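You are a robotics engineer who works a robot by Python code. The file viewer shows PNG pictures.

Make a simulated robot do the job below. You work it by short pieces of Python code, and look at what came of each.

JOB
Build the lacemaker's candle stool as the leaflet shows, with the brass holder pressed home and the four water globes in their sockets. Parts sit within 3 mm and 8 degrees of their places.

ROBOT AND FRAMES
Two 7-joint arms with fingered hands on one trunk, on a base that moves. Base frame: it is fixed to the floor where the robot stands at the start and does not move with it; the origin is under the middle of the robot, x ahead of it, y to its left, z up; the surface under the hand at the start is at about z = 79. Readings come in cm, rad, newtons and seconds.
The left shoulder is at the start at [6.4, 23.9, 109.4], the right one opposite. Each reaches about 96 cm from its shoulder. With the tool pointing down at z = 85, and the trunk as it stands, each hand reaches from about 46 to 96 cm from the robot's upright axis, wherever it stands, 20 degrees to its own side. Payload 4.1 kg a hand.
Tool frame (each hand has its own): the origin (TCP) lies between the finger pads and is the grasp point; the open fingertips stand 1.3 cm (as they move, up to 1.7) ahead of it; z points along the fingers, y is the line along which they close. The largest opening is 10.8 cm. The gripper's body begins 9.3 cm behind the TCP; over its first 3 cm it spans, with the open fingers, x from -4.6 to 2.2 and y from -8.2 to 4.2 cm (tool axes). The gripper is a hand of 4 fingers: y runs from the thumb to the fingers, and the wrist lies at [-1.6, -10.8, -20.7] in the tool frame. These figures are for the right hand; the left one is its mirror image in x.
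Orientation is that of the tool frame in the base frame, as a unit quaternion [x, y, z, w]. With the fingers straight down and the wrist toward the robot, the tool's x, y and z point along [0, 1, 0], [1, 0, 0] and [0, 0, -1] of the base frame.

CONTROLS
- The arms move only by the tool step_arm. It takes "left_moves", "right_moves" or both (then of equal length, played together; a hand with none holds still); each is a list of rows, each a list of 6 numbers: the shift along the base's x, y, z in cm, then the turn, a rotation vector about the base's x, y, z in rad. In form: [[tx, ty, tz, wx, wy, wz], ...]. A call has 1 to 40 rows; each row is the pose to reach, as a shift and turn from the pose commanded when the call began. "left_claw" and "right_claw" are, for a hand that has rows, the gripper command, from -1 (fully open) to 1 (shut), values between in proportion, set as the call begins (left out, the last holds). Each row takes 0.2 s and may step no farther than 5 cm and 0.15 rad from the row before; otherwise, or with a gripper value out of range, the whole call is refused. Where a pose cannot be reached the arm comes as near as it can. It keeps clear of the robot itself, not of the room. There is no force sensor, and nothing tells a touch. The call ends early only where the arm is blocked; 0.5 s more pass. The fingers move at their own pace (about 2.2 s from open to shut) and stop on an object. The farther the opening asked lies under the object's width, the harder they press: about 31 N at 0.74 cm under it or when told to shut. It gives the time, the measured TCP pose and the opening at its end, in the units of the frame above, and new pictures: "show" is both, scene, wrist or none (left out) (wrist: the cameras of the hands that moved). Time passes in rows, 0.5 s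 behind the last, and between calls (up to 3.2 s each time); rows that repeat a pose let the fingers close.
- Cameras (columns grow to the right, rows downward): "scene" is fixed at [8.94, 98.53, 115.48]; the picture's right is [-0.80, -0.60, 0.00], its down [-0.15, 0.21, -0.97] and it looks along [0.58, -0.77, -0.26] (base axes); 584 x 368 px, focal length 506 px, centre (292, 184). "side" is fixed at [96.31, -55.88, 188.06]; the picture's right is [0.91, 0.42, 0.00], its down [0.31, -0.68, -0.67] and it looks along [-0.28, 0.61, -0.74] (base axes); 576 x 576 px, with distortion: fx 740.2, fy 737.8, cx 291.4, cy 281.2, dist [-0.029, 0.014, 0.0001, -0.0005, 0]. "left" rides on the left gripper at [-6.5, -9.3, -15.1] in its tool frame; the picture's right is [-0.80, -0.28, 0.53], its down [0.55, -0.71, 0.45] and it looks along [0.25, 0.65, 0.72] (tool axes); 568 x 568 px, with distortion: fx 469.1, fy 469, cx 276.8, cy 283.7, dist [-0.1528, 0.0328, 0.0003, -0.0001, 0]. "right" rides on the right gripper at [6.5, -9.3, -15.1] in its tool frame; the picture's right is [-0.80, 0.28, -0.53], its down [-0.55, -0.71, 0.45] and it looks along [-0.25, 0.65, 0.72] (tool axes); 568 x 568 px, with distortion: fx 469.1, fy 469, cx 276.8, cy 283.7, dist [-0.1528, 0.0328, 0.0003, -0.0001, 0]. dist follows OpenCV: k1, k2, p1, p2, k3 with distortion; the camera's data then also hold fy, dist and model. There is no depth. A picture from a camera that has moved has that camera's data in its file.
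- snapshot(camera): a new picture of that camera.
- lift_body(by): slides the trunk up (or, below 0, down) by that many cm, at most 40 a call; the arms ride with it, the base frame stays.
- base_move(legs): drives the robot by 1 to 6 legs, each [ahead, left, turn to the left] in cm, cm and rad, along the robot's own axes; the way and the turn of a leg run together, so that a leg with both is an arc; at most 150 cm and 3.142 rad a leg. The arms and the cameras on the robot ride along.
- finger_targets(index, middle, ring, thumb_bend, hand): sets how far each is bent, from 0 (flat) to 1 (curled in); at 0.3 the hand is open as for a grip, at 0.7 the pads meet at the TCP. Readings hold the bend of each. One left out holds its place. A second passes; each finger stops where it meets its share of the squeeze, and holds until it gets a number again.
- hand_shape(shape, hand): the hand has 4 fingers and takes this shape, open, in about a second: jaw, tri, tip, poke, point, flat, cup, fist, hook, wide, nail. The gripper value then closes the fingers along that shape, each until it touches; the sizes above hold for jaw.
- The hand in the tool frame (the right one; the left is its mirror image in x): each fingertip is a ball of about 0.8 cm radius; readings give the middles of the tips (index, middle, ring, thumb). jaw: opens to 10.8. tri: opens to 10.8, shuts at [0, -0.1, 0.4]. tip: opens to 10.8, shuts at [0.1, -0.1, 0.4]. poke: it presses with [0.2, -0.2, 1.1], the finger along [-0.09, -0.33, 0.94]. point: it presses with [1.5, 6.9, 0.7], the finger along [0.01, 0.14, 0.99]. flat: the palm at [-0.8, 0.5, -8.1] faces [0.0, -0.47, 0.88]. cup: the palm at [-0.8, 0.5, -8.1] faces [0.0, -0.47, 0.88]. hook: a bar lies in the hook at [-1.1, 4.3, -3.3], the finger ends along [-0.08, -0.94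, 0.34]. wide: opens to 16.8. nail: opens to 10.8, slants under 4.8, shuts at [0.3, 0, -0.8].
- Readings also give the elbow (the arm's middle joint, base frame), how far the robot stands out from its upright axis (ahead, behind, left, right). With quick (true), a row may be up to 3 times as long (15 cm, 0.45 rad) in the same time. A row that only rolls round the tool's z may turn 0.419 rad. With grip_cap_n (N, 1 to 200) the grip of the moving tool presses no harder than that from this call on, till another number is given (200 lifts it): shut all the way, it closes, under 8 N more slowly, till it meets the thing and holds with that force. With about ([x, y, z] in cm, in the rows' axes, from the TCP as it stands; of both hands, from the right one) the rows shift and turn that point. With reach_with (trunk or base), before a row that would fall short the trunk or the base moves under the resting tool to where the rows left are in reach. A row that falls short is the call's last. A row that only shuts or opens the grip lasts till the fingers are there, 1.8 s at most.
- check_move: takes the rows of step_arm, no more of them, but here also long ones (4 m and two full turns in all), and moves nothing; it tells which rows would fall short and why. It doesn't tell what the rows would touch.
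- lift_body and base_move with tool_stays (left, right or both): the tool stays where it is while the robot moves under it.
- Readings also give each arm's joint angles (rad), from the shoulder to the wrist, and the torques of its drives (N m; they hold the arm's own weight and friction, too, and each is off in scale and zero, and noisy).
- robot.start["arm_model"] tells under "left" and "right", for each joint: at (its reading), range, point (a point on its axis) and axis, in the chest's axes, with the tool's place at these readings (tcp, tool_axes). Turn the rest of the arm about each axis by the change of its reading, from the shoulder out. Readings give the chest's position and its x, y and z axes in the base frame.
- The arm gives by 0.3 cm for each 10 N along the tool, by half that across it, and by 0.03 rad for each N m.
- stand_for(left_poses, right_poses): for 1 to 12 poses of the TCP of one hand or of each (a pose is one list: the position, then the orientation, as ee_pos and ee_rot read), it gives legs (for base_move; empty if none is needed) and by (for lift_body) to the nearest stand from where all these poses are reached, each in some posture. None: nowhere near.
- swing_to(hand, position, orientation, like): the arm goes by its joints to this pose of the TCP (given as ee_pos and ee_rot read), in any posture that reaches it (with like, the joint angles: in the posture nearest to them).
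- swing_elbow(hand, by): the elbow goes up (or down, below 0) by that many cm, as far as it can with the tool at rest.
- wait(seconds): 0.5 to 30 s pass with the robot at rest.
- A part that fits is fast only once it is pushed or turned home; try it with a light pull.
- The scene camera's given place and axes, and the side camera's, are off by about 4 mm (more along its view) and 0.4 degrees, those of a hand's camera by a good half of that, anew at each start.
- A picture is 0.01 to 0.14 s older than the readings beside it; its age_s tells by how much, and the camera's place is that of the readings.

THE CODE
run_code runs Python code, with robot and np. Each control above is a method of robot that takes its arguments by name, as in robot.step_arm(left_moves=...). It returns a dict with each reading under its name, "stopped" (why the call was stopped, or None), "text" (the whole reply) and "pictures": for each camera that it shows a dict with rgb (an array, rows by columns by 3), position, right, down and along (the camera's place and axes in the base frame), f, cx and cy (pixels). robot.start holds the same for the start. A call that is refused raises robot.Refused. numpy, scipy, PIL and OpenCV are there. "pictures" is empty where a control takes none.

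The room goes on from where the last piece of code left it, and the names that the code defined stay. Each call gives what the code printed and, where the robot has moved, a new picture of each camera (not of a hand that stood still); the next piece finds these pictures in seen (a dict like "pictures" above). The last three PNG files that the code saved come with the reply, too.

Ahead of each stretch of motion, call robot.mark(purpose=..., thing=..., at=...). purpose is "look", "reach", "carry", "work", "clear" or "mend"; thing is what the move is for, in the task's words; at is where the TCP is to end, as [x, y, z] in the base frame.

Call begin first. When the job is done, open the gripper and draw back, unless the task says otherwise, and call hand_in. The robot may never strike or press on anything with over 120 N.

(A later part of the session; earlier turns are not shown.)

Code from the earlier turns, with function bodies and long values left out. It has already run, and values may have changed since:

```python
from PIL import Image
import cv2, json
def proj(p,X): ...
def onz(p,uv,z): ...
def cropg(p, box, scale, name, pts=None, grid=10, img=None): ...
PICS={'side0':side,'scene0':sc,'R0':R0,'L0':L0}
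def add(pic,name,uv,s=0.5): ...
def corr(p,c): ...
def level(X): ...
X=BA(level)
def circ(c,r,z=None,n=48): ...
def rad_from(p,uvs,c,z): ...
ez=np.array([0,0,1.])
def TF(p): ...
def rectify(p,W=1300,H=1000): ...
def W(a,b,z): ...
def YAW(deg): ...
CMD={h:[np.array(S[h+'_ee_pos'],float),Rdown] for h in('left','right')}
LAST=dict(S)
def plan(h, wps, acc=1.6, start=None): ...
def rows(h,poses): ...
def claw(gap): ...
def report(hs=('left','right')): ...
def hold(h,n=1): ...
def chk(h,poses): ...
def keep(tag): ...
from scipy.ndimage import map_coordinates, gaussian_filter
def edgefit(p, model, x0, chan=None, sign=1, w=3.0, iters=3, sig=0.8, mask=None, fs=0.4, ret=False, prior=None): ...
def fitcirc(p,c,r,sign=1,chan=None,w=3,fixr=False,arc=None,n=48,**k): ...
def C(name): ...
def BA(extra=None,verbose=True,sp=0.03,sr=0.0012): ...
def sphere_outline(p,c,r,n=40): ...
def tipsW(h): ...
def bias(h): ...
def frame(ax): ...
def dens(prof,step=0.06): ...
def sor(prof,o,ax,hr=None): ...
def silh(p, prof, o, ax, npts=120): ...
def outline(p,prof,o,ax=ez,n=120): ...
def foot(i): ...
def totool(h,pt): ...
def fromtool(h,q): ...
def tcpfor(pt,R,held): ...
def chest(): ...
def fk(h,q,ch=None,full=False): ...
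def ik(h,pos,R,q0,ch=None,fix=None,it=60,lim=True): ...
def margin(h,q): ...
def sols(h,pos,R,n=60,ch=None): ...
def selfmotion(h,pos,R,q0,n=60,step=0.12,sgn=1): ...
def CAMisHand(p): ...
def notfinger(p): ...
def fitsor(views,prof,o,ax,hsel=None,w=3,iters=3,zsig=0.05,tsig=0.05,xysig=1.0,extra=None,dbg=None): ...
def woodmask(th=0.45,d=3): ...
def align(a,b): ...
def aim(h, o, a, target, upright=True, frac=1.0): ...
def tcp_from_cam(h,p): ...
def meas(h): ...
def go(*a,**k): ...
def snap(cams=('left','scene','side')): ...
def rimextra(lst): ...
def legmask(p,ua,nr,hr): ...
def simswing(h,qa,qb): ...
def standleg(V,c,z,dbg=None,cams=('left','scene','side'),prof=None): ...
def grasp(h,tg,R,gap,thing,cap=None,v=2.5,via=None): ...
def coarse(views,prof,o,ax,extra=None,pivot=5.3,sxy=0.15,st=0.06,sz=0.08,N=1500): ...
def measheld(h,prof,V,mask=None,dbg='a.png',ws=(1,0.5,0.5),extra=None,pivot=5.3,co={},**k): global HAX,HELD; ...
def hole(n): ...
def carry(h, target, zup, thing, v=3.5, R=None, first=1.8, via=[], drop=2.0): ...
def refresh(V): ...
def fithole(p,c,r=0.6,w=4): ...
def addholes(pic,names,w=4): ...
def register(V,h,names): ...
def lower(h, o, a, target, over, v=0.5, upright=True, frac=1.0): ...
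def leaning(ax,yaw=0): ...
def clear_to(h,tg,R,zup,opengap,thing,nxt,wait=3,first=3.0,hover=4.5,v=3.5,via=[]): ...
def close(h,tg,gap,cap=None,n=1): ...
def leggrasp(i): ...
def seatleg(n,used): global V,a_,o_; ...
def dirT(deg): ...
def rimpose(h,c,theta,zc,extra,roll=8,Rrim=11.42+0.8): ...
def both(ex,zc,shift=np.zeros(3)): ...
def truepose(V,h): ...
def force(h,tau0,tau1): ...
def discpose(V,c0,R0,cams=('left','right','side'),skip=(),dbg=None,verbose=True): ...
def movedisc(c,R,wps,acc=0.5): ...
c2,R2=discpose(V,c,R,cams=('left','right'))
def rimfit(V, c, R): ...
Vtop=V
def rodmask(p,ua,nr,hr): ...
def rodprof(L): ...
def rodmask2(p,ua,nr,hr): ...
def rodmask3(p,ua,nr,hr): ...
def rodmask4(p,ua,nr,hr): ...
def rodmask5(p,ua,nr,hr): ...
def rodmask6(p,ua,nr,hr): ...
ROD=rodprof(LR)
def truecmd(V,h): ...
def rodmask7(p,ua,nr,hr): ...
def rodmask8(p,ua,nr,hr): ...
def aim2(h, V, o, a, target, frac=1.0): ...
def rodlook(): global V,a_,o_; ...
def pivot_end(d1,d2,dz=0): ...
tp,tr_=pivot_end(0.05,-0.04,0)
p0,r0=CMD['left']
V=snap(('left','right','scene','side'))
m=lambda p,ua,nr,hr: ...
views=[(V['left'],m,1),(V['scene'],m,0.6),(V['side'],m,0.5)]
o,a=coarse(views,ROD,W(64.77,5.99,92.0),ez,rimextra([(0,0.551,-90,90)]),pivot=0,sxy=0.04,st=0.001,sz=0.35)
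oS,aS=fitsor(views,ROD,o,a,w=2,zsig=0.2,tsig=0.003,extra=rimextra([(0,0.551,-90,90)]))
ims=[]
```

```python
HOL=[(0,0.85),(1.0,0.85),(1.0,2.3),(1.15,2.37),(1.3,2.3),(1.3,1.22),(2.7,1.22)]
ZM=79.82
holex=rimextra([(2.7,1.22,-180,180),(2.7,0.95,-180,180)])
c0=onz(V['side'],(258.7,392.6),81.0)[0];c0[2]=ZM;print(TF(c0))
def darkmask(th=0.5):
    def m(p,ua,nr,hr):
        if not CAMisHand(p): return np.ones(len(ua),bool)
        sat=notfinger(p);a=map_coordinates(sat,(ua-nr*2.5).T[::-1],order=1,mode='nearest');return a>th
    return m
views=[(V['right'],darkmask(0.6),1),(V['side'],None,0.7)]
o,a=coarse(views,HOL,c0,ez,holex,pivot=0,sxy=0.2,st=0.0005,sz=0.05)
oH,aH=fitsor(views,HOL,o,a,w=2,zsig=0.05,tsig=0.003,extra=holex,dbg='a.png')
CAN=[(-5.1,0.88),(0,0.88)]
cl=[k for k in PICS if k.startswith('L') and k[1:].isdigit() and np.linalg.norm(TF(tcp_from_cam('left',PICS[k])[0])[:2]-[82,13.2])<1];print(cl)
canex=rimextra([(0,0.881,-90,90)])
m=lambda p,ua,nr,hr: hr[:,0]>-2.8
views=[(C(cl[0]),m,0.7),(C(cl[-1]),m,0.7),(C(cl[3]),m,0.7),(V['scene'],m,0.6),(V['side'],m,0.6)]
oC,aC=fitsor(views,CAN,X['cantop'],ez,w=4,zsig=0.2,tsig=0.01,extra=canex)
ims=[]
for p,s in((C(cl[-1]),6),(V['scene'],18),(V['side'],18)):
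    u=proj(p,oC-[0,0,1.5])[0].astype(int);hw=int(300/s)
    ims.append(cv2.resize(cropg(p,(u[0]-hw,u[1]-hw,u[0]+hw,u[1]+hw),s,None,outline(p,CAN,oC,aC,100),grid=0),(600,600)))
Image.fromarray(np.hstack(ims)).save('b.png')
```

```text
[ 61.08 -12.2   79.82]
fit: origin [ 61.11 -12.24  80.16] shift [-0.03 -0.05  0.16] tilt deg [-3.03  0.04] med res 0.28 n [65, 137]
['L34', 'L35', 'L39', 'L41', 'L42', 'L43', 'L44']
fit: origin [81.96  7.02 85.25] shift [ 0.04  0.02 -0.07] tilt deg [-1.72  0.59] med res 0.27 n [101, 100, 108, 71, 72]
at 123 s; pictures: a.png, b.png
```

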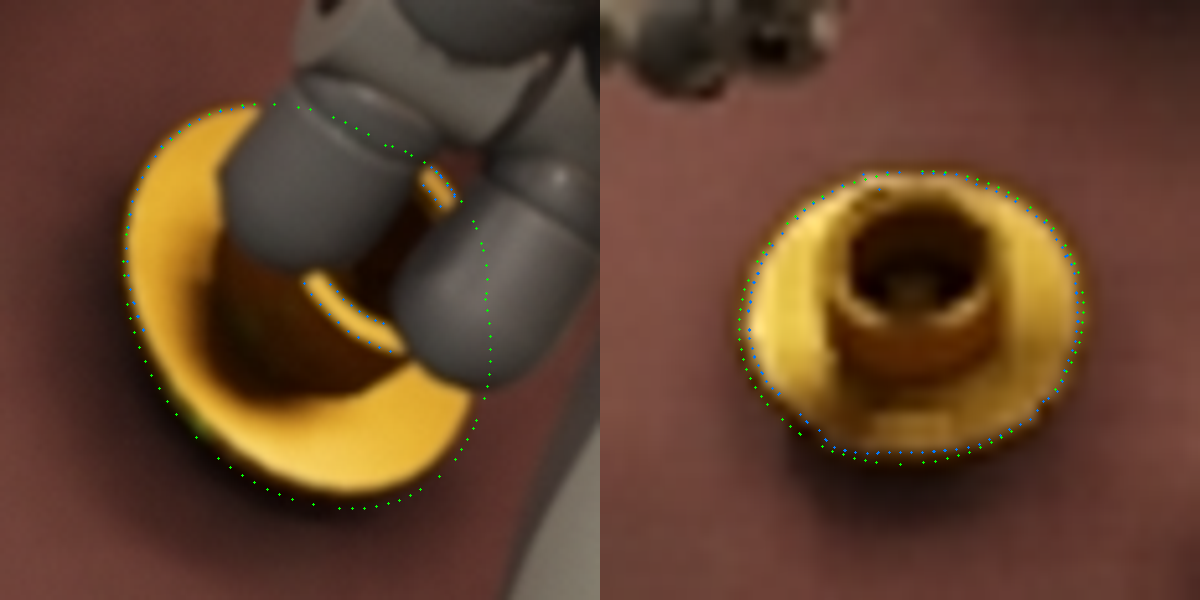

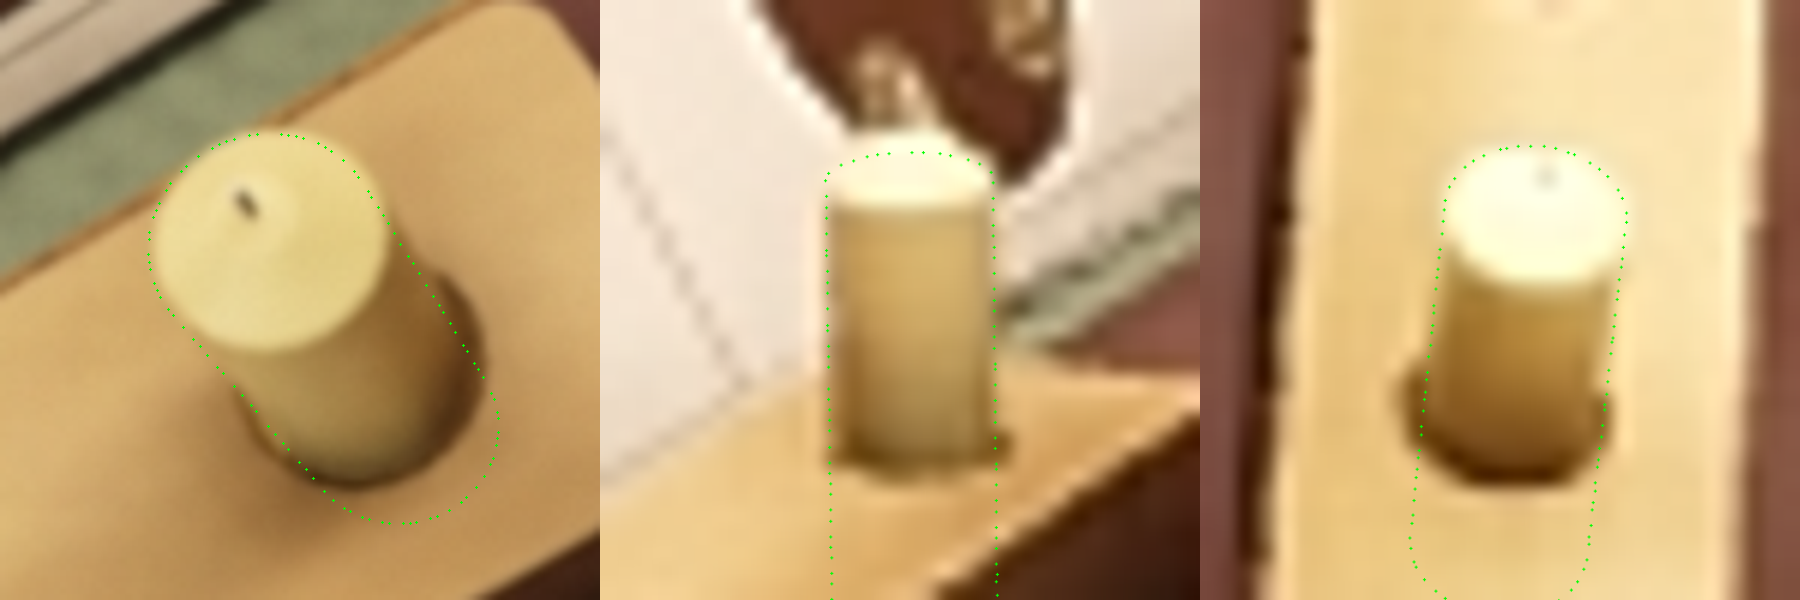

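```python
Sd=V['side'];Rt=Vtop['right']
cropg(Sd,(195,370,385,490),9,'a.png');
cropg(Rt,(185,215,345,410),5,'b.png');
print('batten1',TF(onz(Sd,[(284.5,402.5),(284,408),(372.5,413),(372.5,419)],81.95)))
print('batten2',TF(onz(Sd,[(278,439),(277,445),(369,451),(369,457)],81.95)))
print('rings',TF(onz(Sd,[(216.5,438),(261,465.5),(302,429),(332.5,393.5)],80.28)))
```

```text
batten1 [[ 65.87 -14.12  81.95]
 [ 65.95 -15.21  81.95]
 [ 80.71 -14.01  81.95]
 [ 80.79 -15.17  81.95]]
batten2 [[ 65.88 -21.17  81.95]
 [ 65.89 -22.28  81.95]
 [ 80.67 -21.19  81.95]
 [ 80.76 -22.27  81.95]]
rings [[ 55.64 -21.54  80.28]
 [ 63.77 -25.39  80.28]
 [ 69.37 -17.78  80.28]
 [ 73.63 -10.05  80.28]]
at 123 s; pictures: a.png, b.png
```

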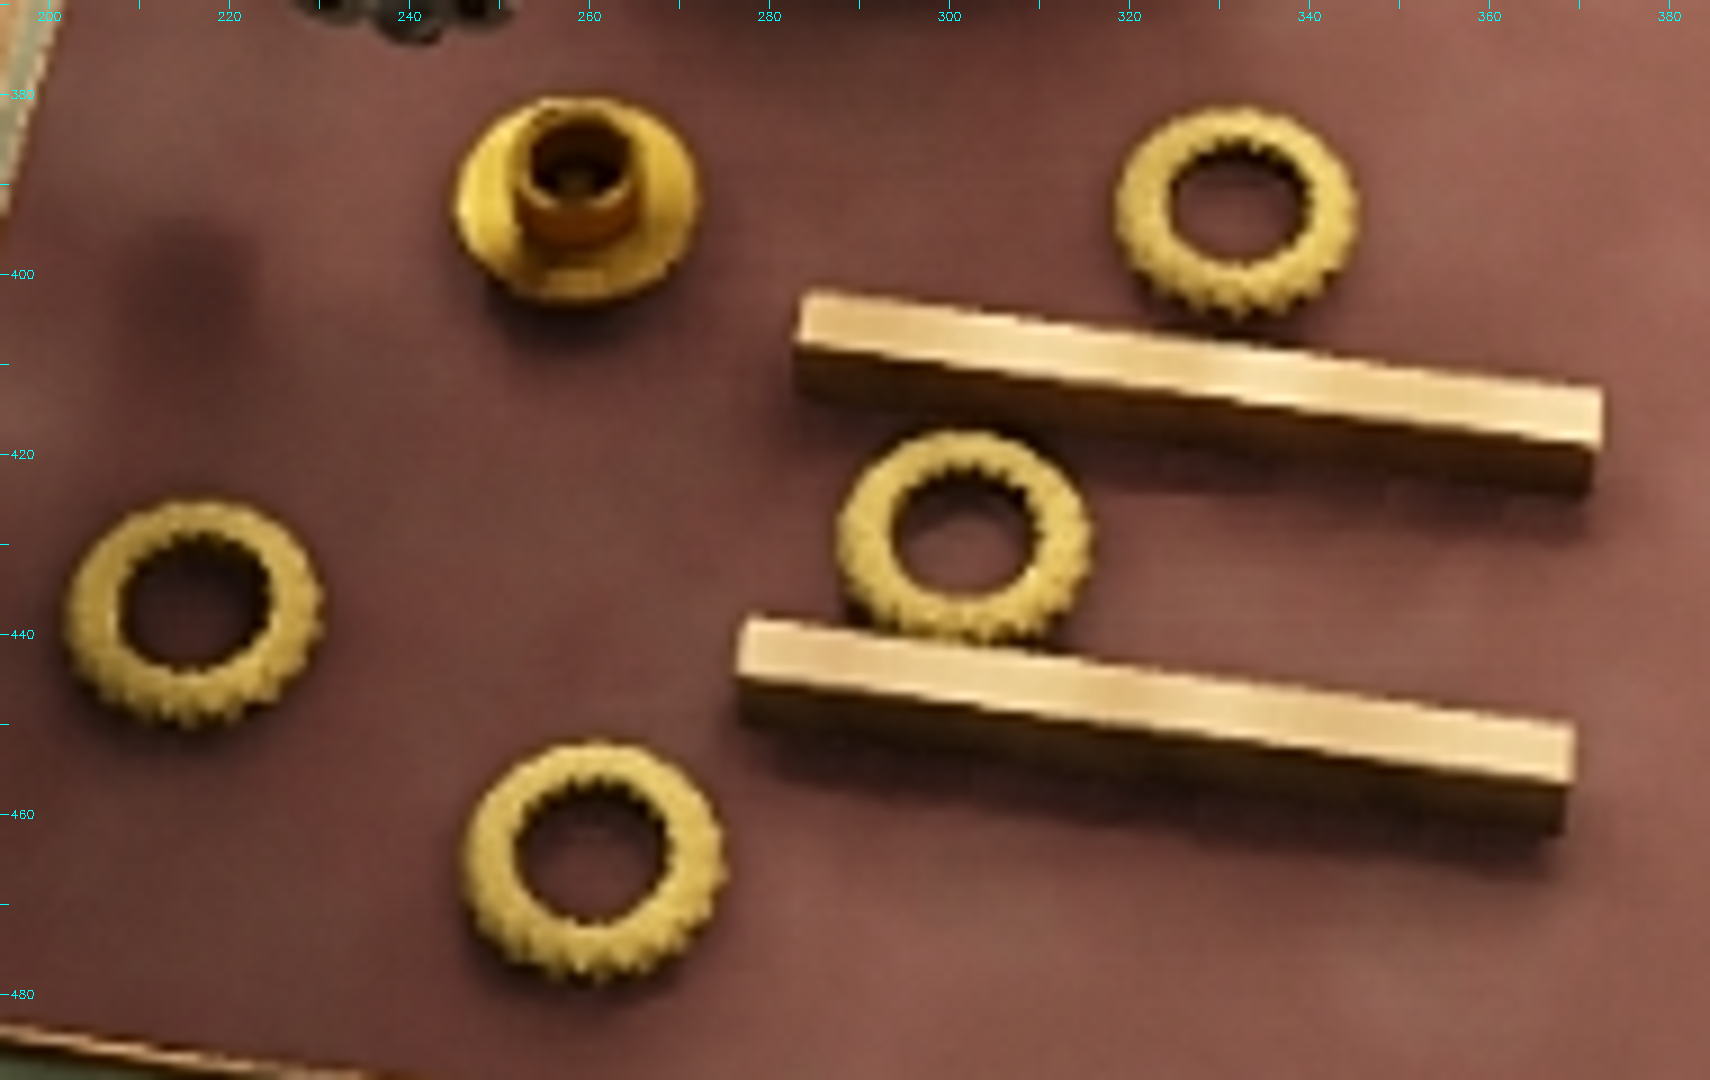

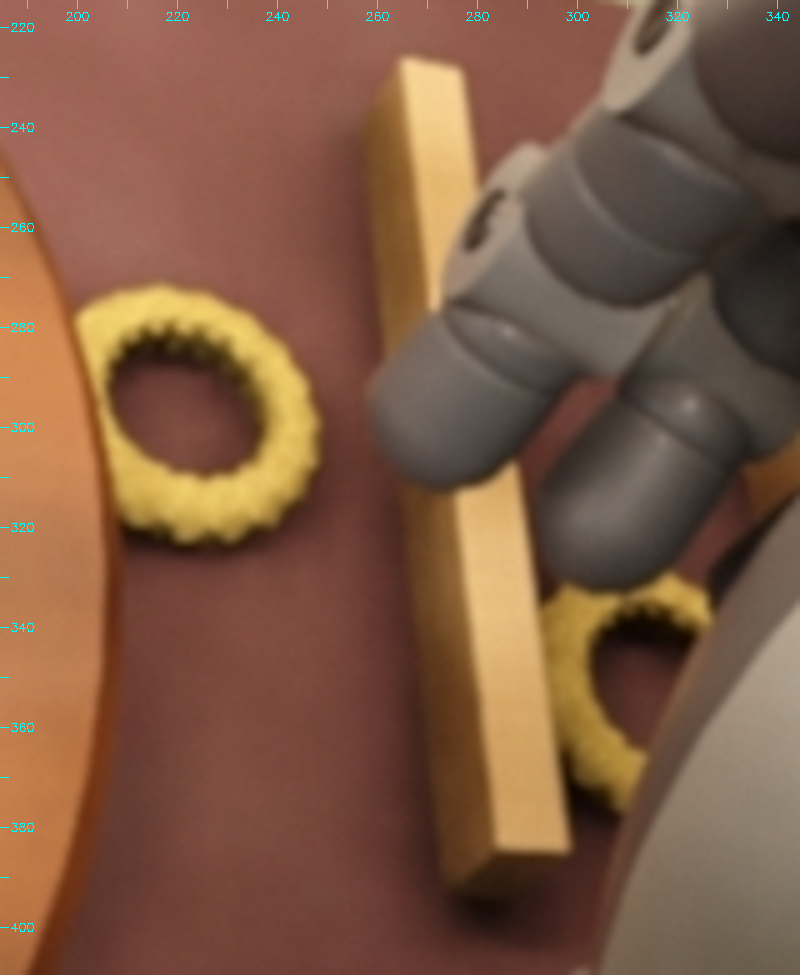

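```python
oC=W(81.97,7.02,85.25)
Rc=leaning([0,0.04,-1],-50);tgC=oC+[0,0,-0.85]-Rc.apply([-0.05,-0.05,0.35])
Rh=YAW(10);tgH=W(61.1,-12.2,82.4)
q,e,_=ik('left',tgC,Rc,LAST['left_joint angles'],fix=2,lim=False);print(q,margin('left',q))
robot.mark(purpose='reach',thing='brass holder',at=[float(x) for x in tgH])
go(left=plan('left',[(np.array([tgC[0],tgC[1],95.5]),Rc,3,3),(tgC+[0,0,3.0],None,2)]),right=plan('right',[(tgH+[0,0,3.4],Rh,1.0,1),(tgH+[0,0,2.4],None,0.8)]),lgap=3.8)
V=snap(('left','right','scene','side'))
views=[(V['left'],lambda p,ua,nr,hr:(hr[:,0]>-2.8)&((ua[:,0]>326)|(ua[:,1]<420)),1)]
oC2,_=fitsor(views,CAN,oC,ez,w=6,zsig=0.01,tsig=0.002,extra=canex,dbg='a.png');print('candle in tool',totool('left',oC2))
p=V['right']
c1=fitcirc(p,W(61.1,-12.2,82.5),0.95,sign=0,w=6);print(TF(c1[0]),c1[1:])
c2=fitcirc(p,[*c1[0][:2],81.15],2.35,sign=-1,w=5,arc=(20,200));print(TF(c2[0]),c2[1:])
cropg(p,(170,320,320,460),7,'b.png',proj(p,np.vstack([circ(c1[0],c1[1]),circ(c1[0],1.22),circ(c2[0],c2[1])])));
```

```text
[ 1.18  1.07 -1.22  1.11 -1.28  0.78 -3.59] -0.5830572954036666
t 125.3 rows 15
left table [77.73  6.84 95.9 ] err [-4.3  -0.19  8.15] rot err deg [ 0.53 -1.15 12.45] gap 3.93
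   tips [[-0.02, 2.76, 0.37], [0.89, -0.39, -5.16], [2.65, -0.77, -5.99], [0.15, -2.7, 0.29]] torq [23.4, 10.72, 10.14, -0.95, 0.92, -0.86, -0.01]
right table [ 60.8  -12.26  84.87] err [-0.3  -0.06  0.07] rot err deg [ 0.09  0.08 -0.05] gap 4.43
   tips [[0.86, 3.07, 0.53], [-0.89, 3.03, 0.44], [-2.71, -0.69, -5.97], [-0.28, -3.13, 0.35]] torq [25.19, 8.84, 9.68, -1.48, -0.06, -0.54, 0.03]
['left hand out of reach, approached as far as the arm can: row 9 (row 9: joint 7 at its end (1 is at the shoulder); short by 1.6 cm and 0.087 rad)']
Traceback (most recent call last):
  File "code78", line 7, in <module>
    go(left=plan('left',[(np.array([tgC[0],tgC[1],95.5]),Rc,3,3),(tgC+[0,0,3.0],None,2)]),right=plan('right',[(tgH+[0,0,3.4],Rh,1.0,1),(tgH+[0,0,2.4],None,0.8)]),lgap=3.8)
    ~~^^^^^^^^^^^^^^^^^^^^^^^^^^^^^^^^^^^^^^^^^^^^^^^^^^^^^^^^^^^^^^^^^^^^^^^^^^^^^^^^^^^^^^^^^^^^^^^^^^^^^^^^^^^^^^^^^^^^^^^^^^^^^^^^^^^^^^^^^^^^^^^^^^^^^^^^^^^^^^^^^^^^^
  File "code25", line 11, in go
    NOW.clear();return _go1(*a,**k)
                       ~~~~^^^^^^^^
  File "code23", line 8, in go
    print([l for l in r['text'].split('\n') if 'reach' in l or 'short' in l or 'blocked' in l]);raise RuntimeError('short')
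                                                                                                ^^^^^^^^^^^^^^^^^^^^^^^^^^^
RuntimeError: short
at 125 s; pictures: scene, right, left, side
```

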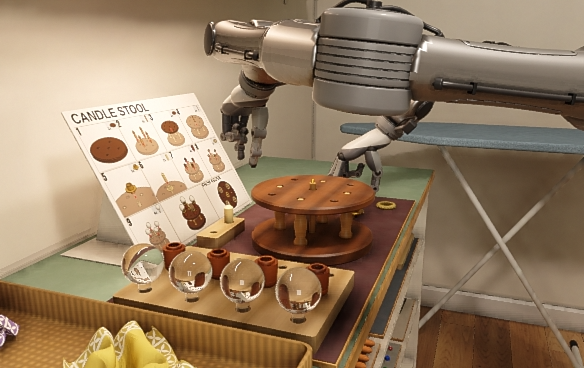

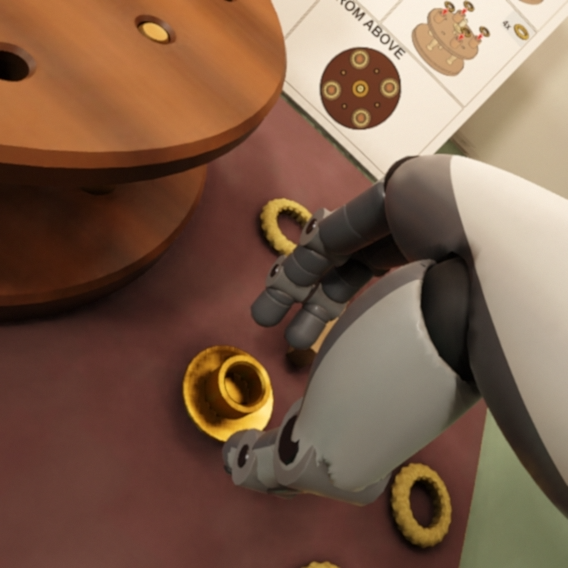

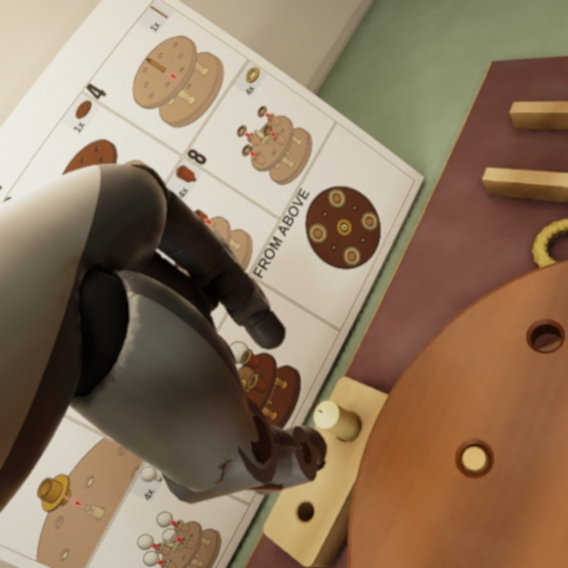

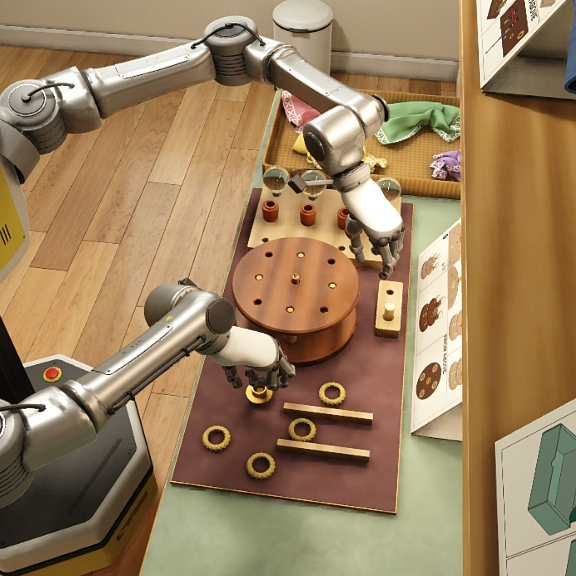

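```python
_go2=go
def go(left=None,right=None,**k):
    n=max(len(left or []),len(right or []));kw={}
    for h,ps in(('left',left),('right',right)):
        if ps and n>1: kw[h+'_moves']=rows(h,list(ps)+[ps[-1]]*(n-len(ps)))
    if kw:
        r=robot.check_move(**kw)
        if not r['text'].startswith('every row is in reach'): print(r['text']);raise RuntimeError('not in reach; nothing moved')
    return _go2(left=left,right=right,**k)
V=snap(('left','right','scene','side'))
r=robot.check_move(left_moves=[[0,0,0,0,0,0]]);print(r['text'],meas('left')[0]+meas('left')[1].apply(LAST['left_fingertips']));print(LAST['left_joint angles'])
CMD['left']=[meas('left')[0].copy(),meas('left')[1]]
# hand outline in the tool frame, from the picture at the rod's second grasp
k='43';p,R=tcp_from_cam('left',PICS['L'+k]);print(TF(p))
g=[[0.3,y,z] for y in np.arange(-9,7.1,1) for z in np.arange(-14,2.1,1) if (y%2==0 or z%2==0)]
sc_=C('scene'+k);u=proj(sc_,p+R.apply(g));c=proj(sc_,p+R.apply([0,0,-6]))[0].astype(int)
im=cropg(sc_,(c[0]-50,c[1]-50,c[0]+50,c[1]+50),10,None,u,grid=0)
for y,z in[(0,0),(-4,0),(-6,-6),(0,-6),(4,-6),(-8,-10)]:
    q=(proj(sc_,p+R.apply([0.3,y,z]))[0]-(c-50)+.5)*10;cv2.circle(im,tuple(q.astype(int)),4,(255,0,0),-1);cv2.putText(im,f'{y},{z}',tuple(q.astype(int)),0,0.6,(255,0,0),2)
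Image.fromarray(im).save('a.png')
for yaw in(-30,-25,-20,40,50,60,70):
    for ay in(0.04,-0.12):
        R_=leaning([0,ay,-1],yaw);q,e,_=ik('left',tgC,R_,[1.28,1.02,-1.2,1.31,-2.09,1.11,-2.17],fix=2,lim=False);print(yaw,ay,q,round(margin('left',q),2))
```

```text
every row is in reach
left fingertips at the last pose, as now bent (base frame): [[75.2, 27.6, 95.3], [72.4, 29.5, 100.7], [72.7, 31.3, 101.6], [70.3, 29.7, 95.1]] [[ 75.16  27.59  95.61]
 [ 72.29  29.56 101.01]
 [ 72.53  31.34 101.86]
 [ 70.13  29.72  95.46]]
[1.33, 1.222, -1.147, 1.426, -1.599, 0.951, -2.991]
[82.02 13.08 91.2 ]
-30 0.04 [ 1.21  1.09 -1.2   1.25 -1.71  0.8  -2.92] 0.09
-30 -0.12 [ 1.26  1.01 -1.2   1.1  -1.63  0.98 -3.02] -0.02
-25 0.04 [ 1.22  1.09 -1.2   1.28 -1.81  0.83 -2.76] 0.24
-25 -0.12 [ 1.26  1.01 -1.2   1.12 -1.7   1.   -2.89] 0.11
-20 0.04 [ 1.23  1.08 -1.2   1.3  -1.89  0.87 -2.61] 0.39
-20 -0.12 [ 1.27  1.01 -1.2   1.14 -1.76  1.02 -2.76] 0.24
40 0.04 [ 1.35  0.84 -1.2   1.2  -2.28  1.58 -1.54] 0.43
40 -0.12 [ 1.36  0.85 -1.2   1.09 -2.11  1.52 -1.64] 0.49
50 0.04 [ 1.36  0.79 -1.2   1.11 -2.28  1.67 -1.43] 0.34
50 -0.12 [ 1.37  0.81 -1.2   1.02 -2.12  1.6  -1.51] 0.41
60 0.04 [ 1.38  0.73 -1.2   1.   -2.28  1.75 -1.33] 0.26
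60 -0.12 [ 1.38  0.77 -1.2   0.95 -2.12  1.67 -1.39] 0.33
70 0.04 [ 1.4   0.67 -1.2   0.87 -2.27  1.82 -1.25] 0.19
70 -0.12 [ 1.4   0.72 -1.2   0.85 -2.11  1.74 -1.27] 0.27
at 125 s; pictures: scene, side, a.png
```

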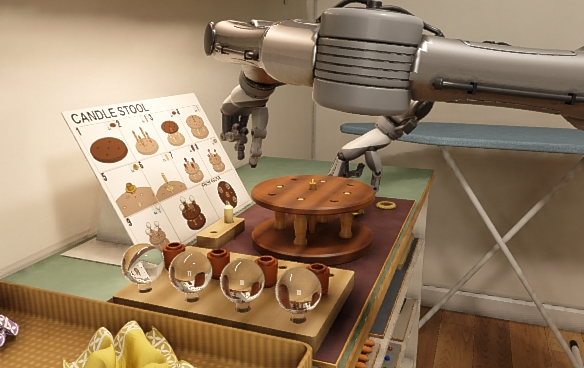

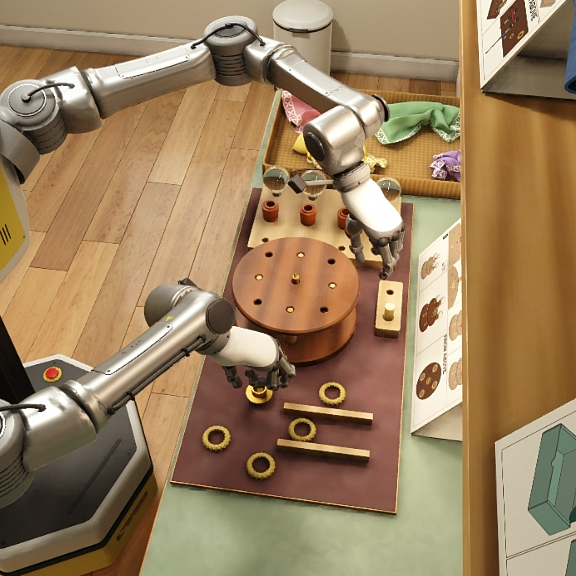

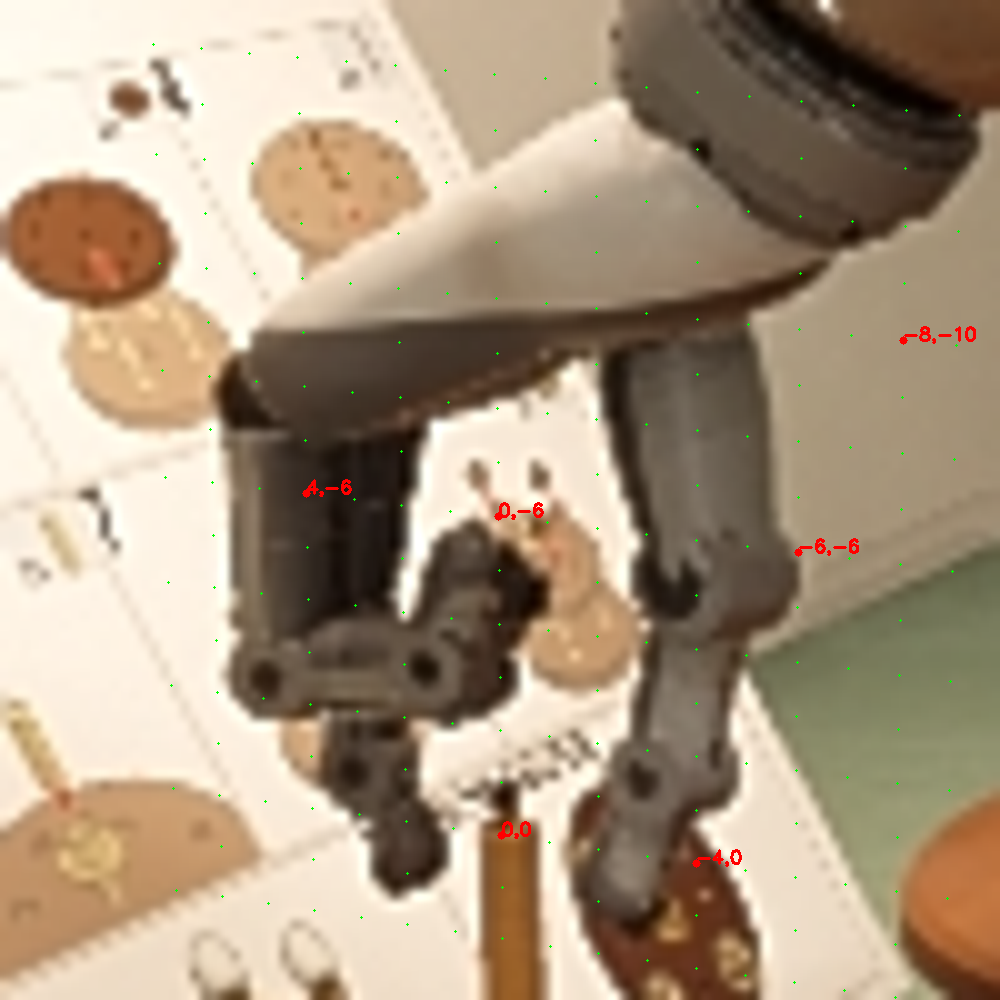

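```python
CMD['left'][0]=CMD['left'][0]+np.array([0.1,-0.02,-0.32])
CAX=np.array([-0.14,-0.05,-1]);CAX/=np.linalg.norm(CAX)
Rc=leaning(CAX,-23);tgC=oC+[0,0,-0.8]-Rc.apply([-0.05,-0.05,0.35])
q,e,_=ik('left',tgC,Rc,[1.28,1.02,-1.2,1.31,-2.09,1.11,-2.17],fix=2,lim=False);print(q,margin('left',q));assert margin('left',q)>0.1
pt=tgC+Rc.apply([[-0.9,-5.55,-5],[1.6,-5.55,-5],[-1.2,-5.3,-7]]);print(np.linalg.norm((pt-X['s4'])[:,:2],axis=1)-11.5,pt[:,2])
robot.mark(purpose='reach',thing='candle',at=[float(x) for x in tgC])
go(left=plan('left',[(tgC+[0,0,9.0],Rc,2,2.5),(tgC+[0,0,2.8],None,1.8)]))
V=snap(('left','right','scene','side'));report(['left'])
views=[(V['left'],lambda p,ua,nr,hr:(hr[:,0]>-2.8)&((ua[:,0]>326)|(ua[:,1]<420)),1)]
oC2,_=fitsor(views,CAN,oC,ez,w=6,zsig=0.01,tsig=0.002,extra=canex,dbg='a.png');print('candle in tool',totool('left',oC2))
p=V['right']
c1=fitcirc(p,W(61.1,-12.2,82.5),0.95,sign=0,w=6);print(TF(c1[0]),c1[1:])
c2=fitcirc(p,[*c1[0][:2],81.15],2.35,sign=-1,w=5,arc=(20,200));print(TF(c2[0]),c2[1:])
cropg(p,(170,320,320,460),7,'b.png',proj(p,np.vstack([circ(c1[0],c1[1]),circ(c1[0],1.22),circ(c2[0],c2[1])])));
```

```text
[ 1.21  1.06 -1.2   1.15 -1.58  0.86 -2.88] 0.12239418600469731
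[1.23 2.84 1.5 ] [90.13 89.79 92.14]
t 127.9 rows 10
left table [82.03  7.03 87.53] err [-0.04 -0.05 -0.06] rot err deg [-0.08  0.04 -0.28] gap 3.93
   tips [[-0.02, 2.76, 0.37], [0.89, -0.39, -5.16], [2.65, -0.77, -5.99], [0.15, -2.7, 0.29]] torq [26.52, 11.15, 9.98, -0.34, 1.18, -0.65, -0.11]
left table [82.02  7.07 87.64] err [-0.05 -0.02  0.06] rot err deg [ 0.16  0.11 -0.33] gap 3.93
   tips [[-0.02, 2.76, 0.37], [0.89, -0.39, -5.16], [2.65, -0.77, -5.99], [0.15, -2.7, 0.29]] torq [26.52, 11.15, 9.98, -0.34, 1.18, -0.65, -0.11]
fit: origin [82.    7.08 85.25] shift [0.03 0.06 0.  ] tilt deg [-0.02  0.01] med res 0.3 n [94]
candle in tool [0.32 0.1  2.37]
[ 61.05 -12.14  82.5 ] (np.float64(1.172902762902688), np.float64(0.36065211200301694))
[ 61.12 -12.14  81.15] (np.float64(2.2675764827252873), np.float64(0.09326627709395927))
at 128 s; pictures: scene, left, side, a.png, b.png
```

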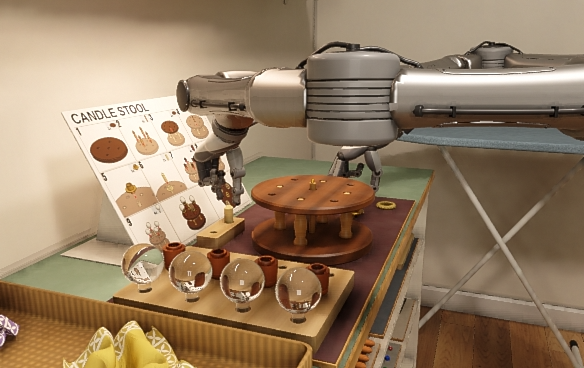

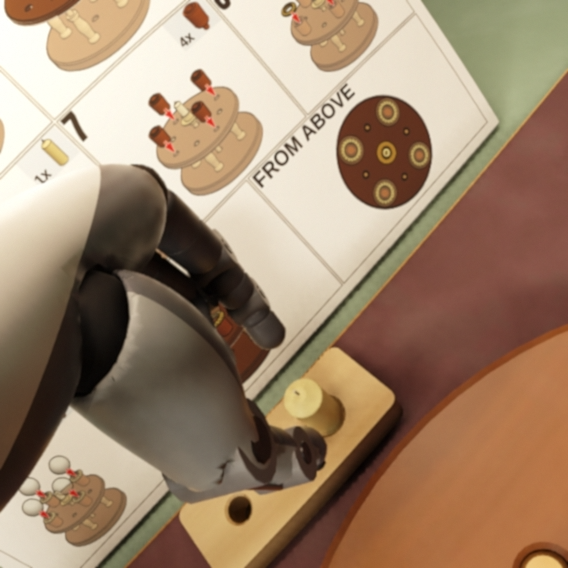

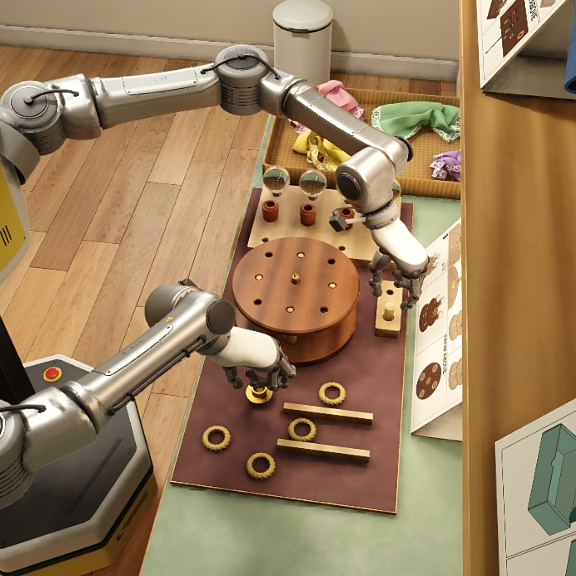

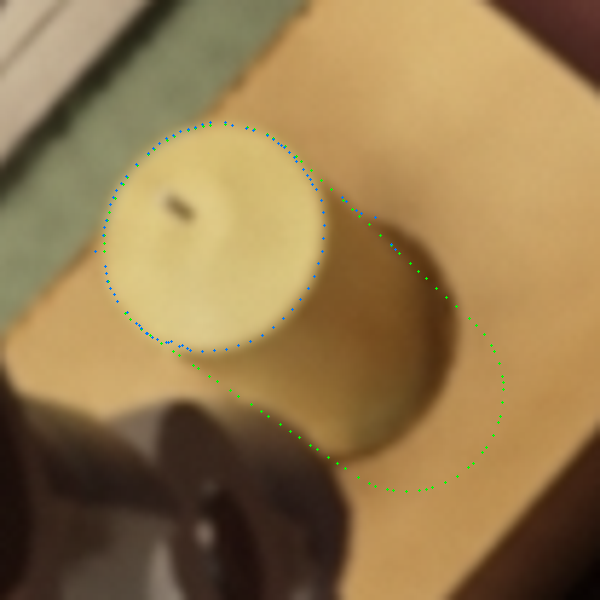

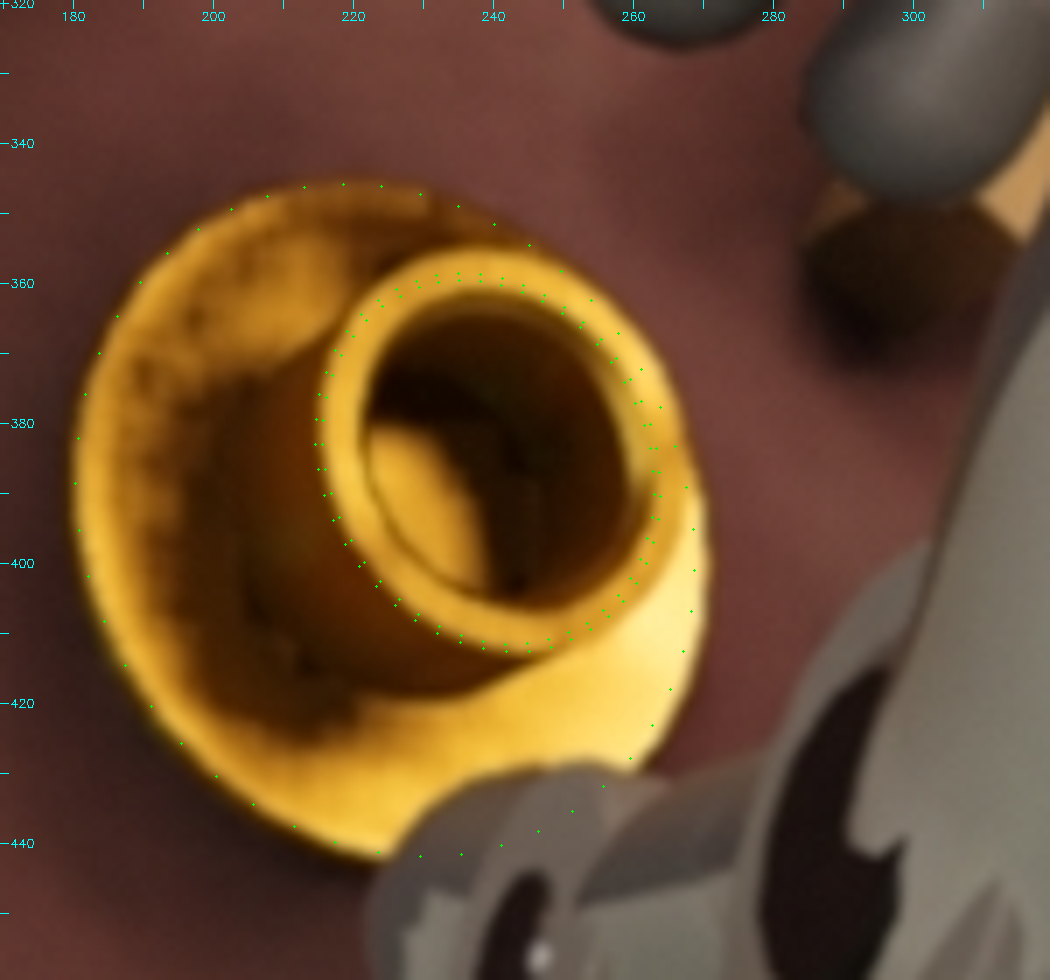

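```python
import inspect
V=snap(['scene','side','left','right'])
report()
Image.fromarray(np.hstack([V['left']['rgb'],V['right']['rgb']])).save('hands.png')
Image.fromarray(V['side']['rgb']).resize((1152,1152),Image.BICUBIC).save('side2.png')
Image.fromarray(V['scene']['rgb']).resize((1168,736),Image.BICUBIC).save('scene2.png')
```

```text
left table [82.02  7.07 87.64] err [-0.05 -0.02  0.06] rot err deg [ 0.16  0.11 -0.33] gap 3.93
   tips [[-0.02, 2.76, 0.37], [0.89, -0.39, -5.16], [2.65, -0.77, -5.99], [0.15, -2.7, 0.29]] torq [26.52, 11.15, 9.98, -0.34, 1.18, -0.65, -0.11]
right table [ 60.87 -12.33  84.98] err [-0.23 -0.13  0.18] rot err deg [ 0.04  0.1  -0.1 ] gap 4.43
   tips [[0.86, 3.07, 0.53], [-0.89, 3.03, 0.44], [-2.71, -0.69, -5.97], [-0.28, -3.13, 0.35]] torq [25.3, 7.88, 9.87, -0.56, 0.07, -0.55, -0.05]
at 128 s; pictures: hands.png, side2.png, scene2.png
```

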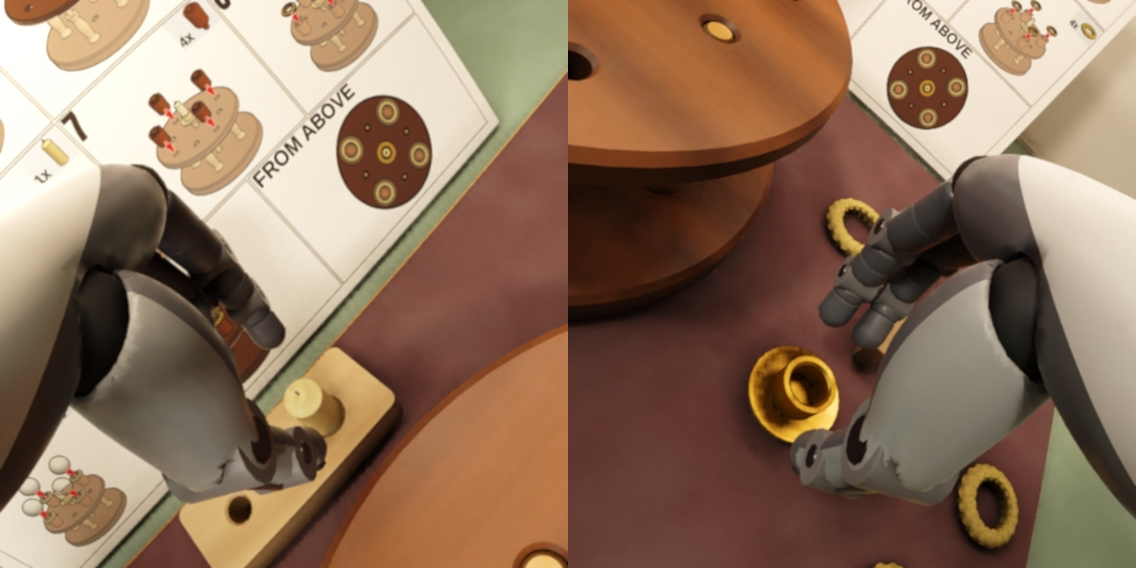

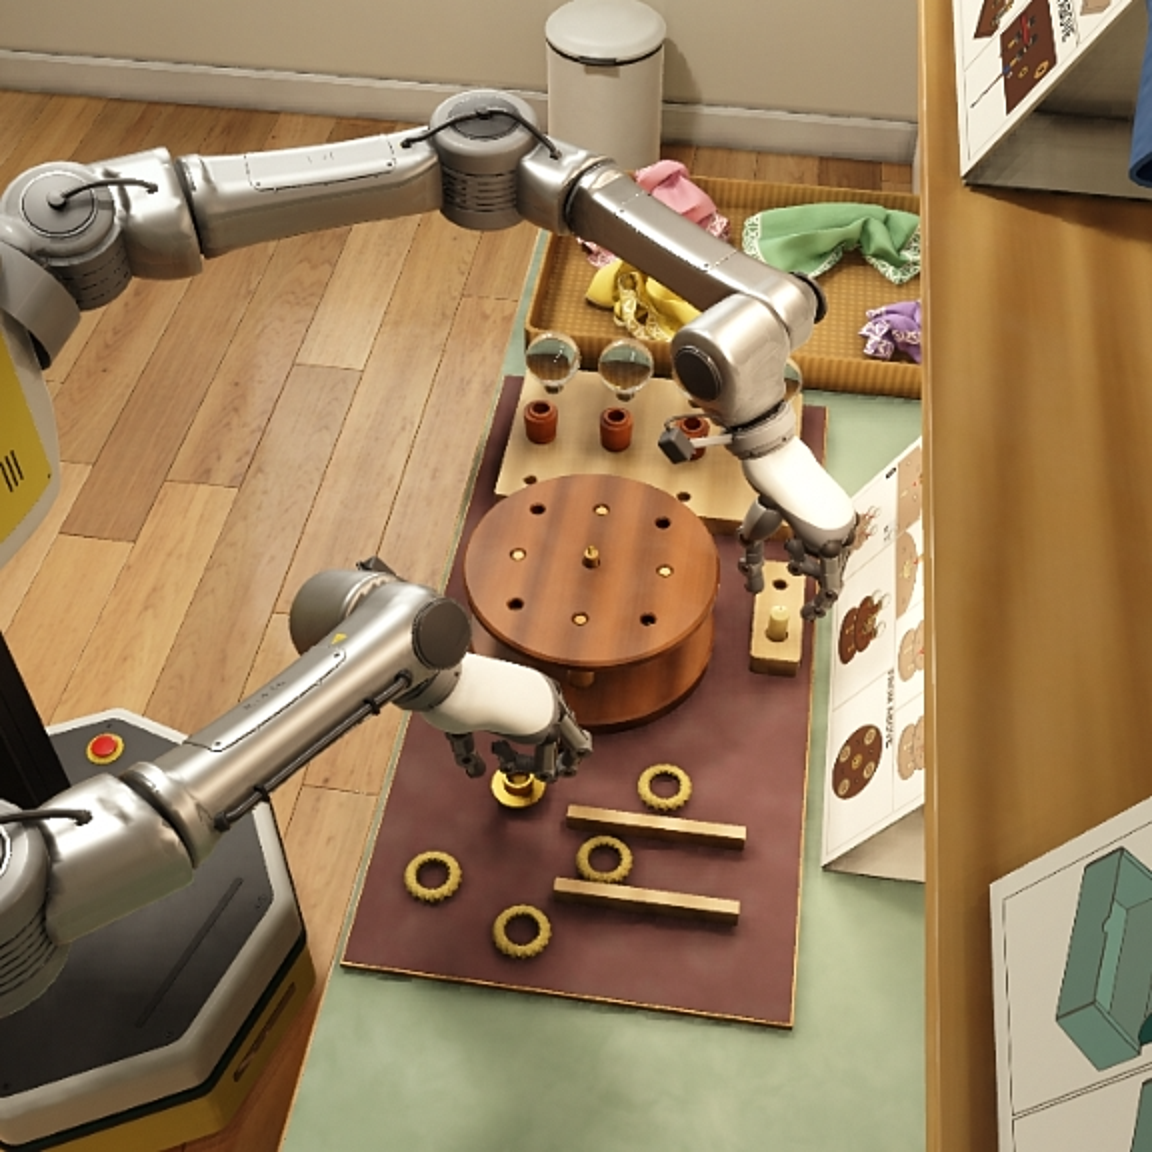

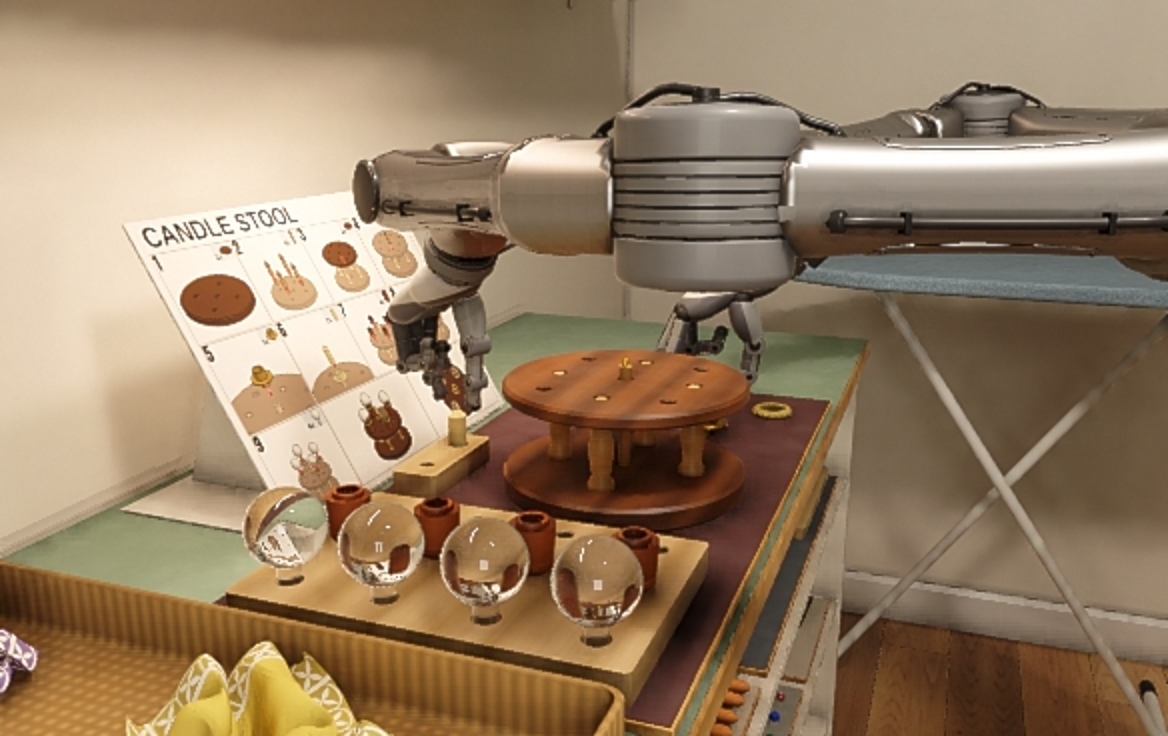

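```python
p=V['right']
for z,r in((82.5,1.22),(82.5,0.95),(81.15,2.3)):
    for sg in(1,-1):
        try:
            out=fitcirc(p,W(61.13,-12.17,z),r,sign=sg,w=4)
            print(z,r,sg,TF(out[0]),round(out[1],3),[np.round(o,2) for o in out[2:] if np.isscalar(o)])
        except Exception as e: print(e)
cropg(p,(160,290,330,470),6,'a.png',np.vstack([proj(p,circ(W(61.13,-12.17,z),r)) for z,r in((82.5,1.22),(82.5,0.95),(81.15,2.3))]))
print(TF(CMD['right'][0]),TF(tgH),TF(tgC),TF(CMD['left'][0]))
truecmd(V,'right')
```

```text
82.5 1.22 1 [ 61.19 -12.2   82.5 ] 1.049 [np.float64(0.17)]
82.5 1.22 -1 [ 61.2  -12.21  82.5 ] 1.312 [np.float64(0.1)]
82.5 0.95 1 [ 61.19 -12.21  82.5 ] 1.049 [np.float64(0.15)]
82.5 0.95 -1 [ 61.12 -12.17  82.5 ] 0.89 [np.float64(0.08)]
81.15 2.3 1 [ 61.14 -12.17  81.15] 2.086 [np.float64(0.12)]
81.15 2.3 -1 [ 61.15 -12.18  81.15] 2.307 [np.float64(0.19)]
[ 61.1 -12.2  84.8] [ 61.1 -12.2  82.4] [82.07  7.08 84.79] [82.07  7.08 87.59]
right true-cmd [-0.23 -0.13  0.18] [ 0.04  0.1  -0.1 ] read-cmd [-0.23 -0.13  0.18]
at 128 s; pictures: a.png
```

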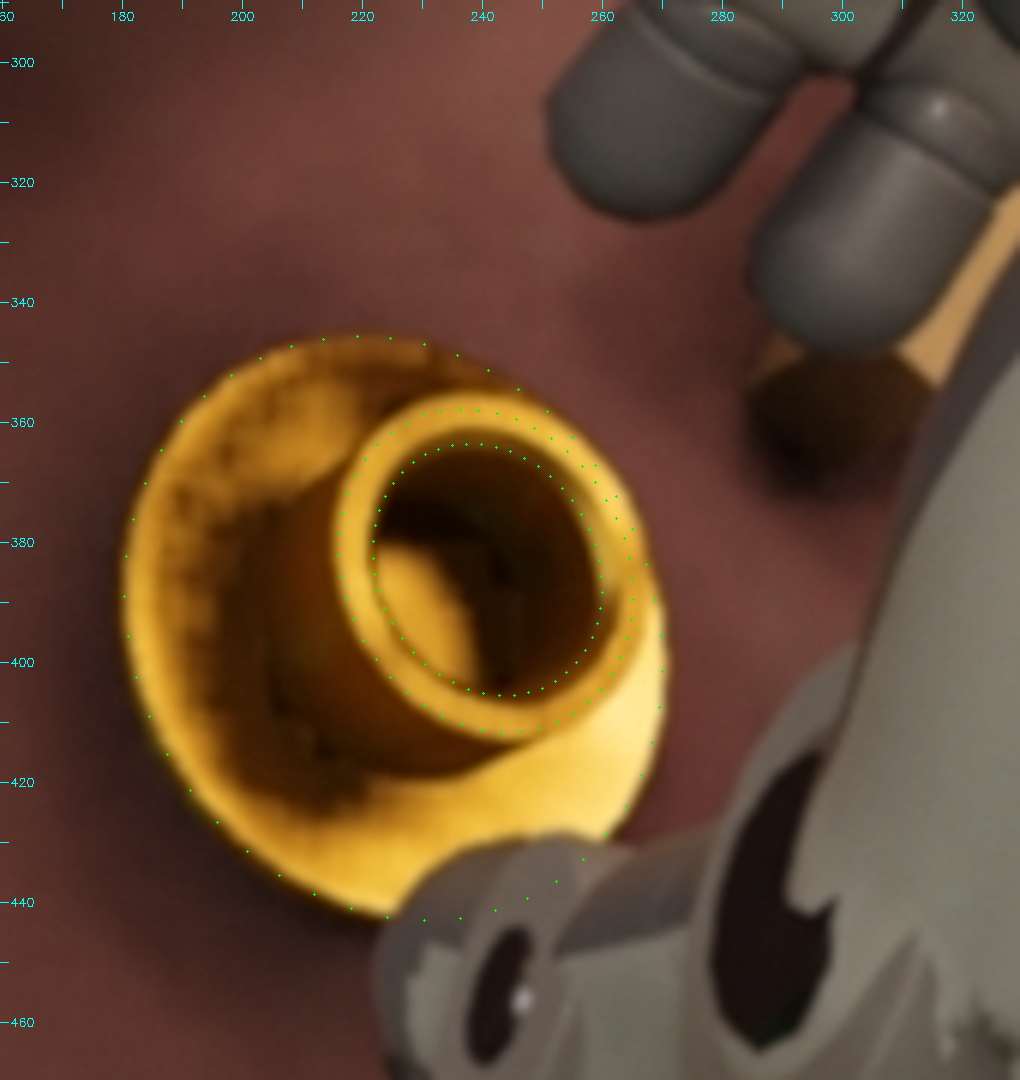

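```python
p=V['left']
print(TF(oC))
o,a=fitsor([(V['left'],None,1),(V['scene'],None,.5),(V['side'],None,.5)],[(-3,0.88),(0,0.88)],oC,ez,w=3,zsig=0.1,tsig=0.02,extra=canex,dbg='a.png')
print(TF(o), totool('left',o))
```

```text
[81.97  7.02 85.25]
fit: origin [82.1   7.09 85.16] shift [ 0.13  0.07 -0.09] tilt deg [5.68 1.58] med res 0.19 n [143, 119, 121]
[82.1   7.09 85.16] [0.39 0.2  2.45]
at 128 s; pictures: a.png
```

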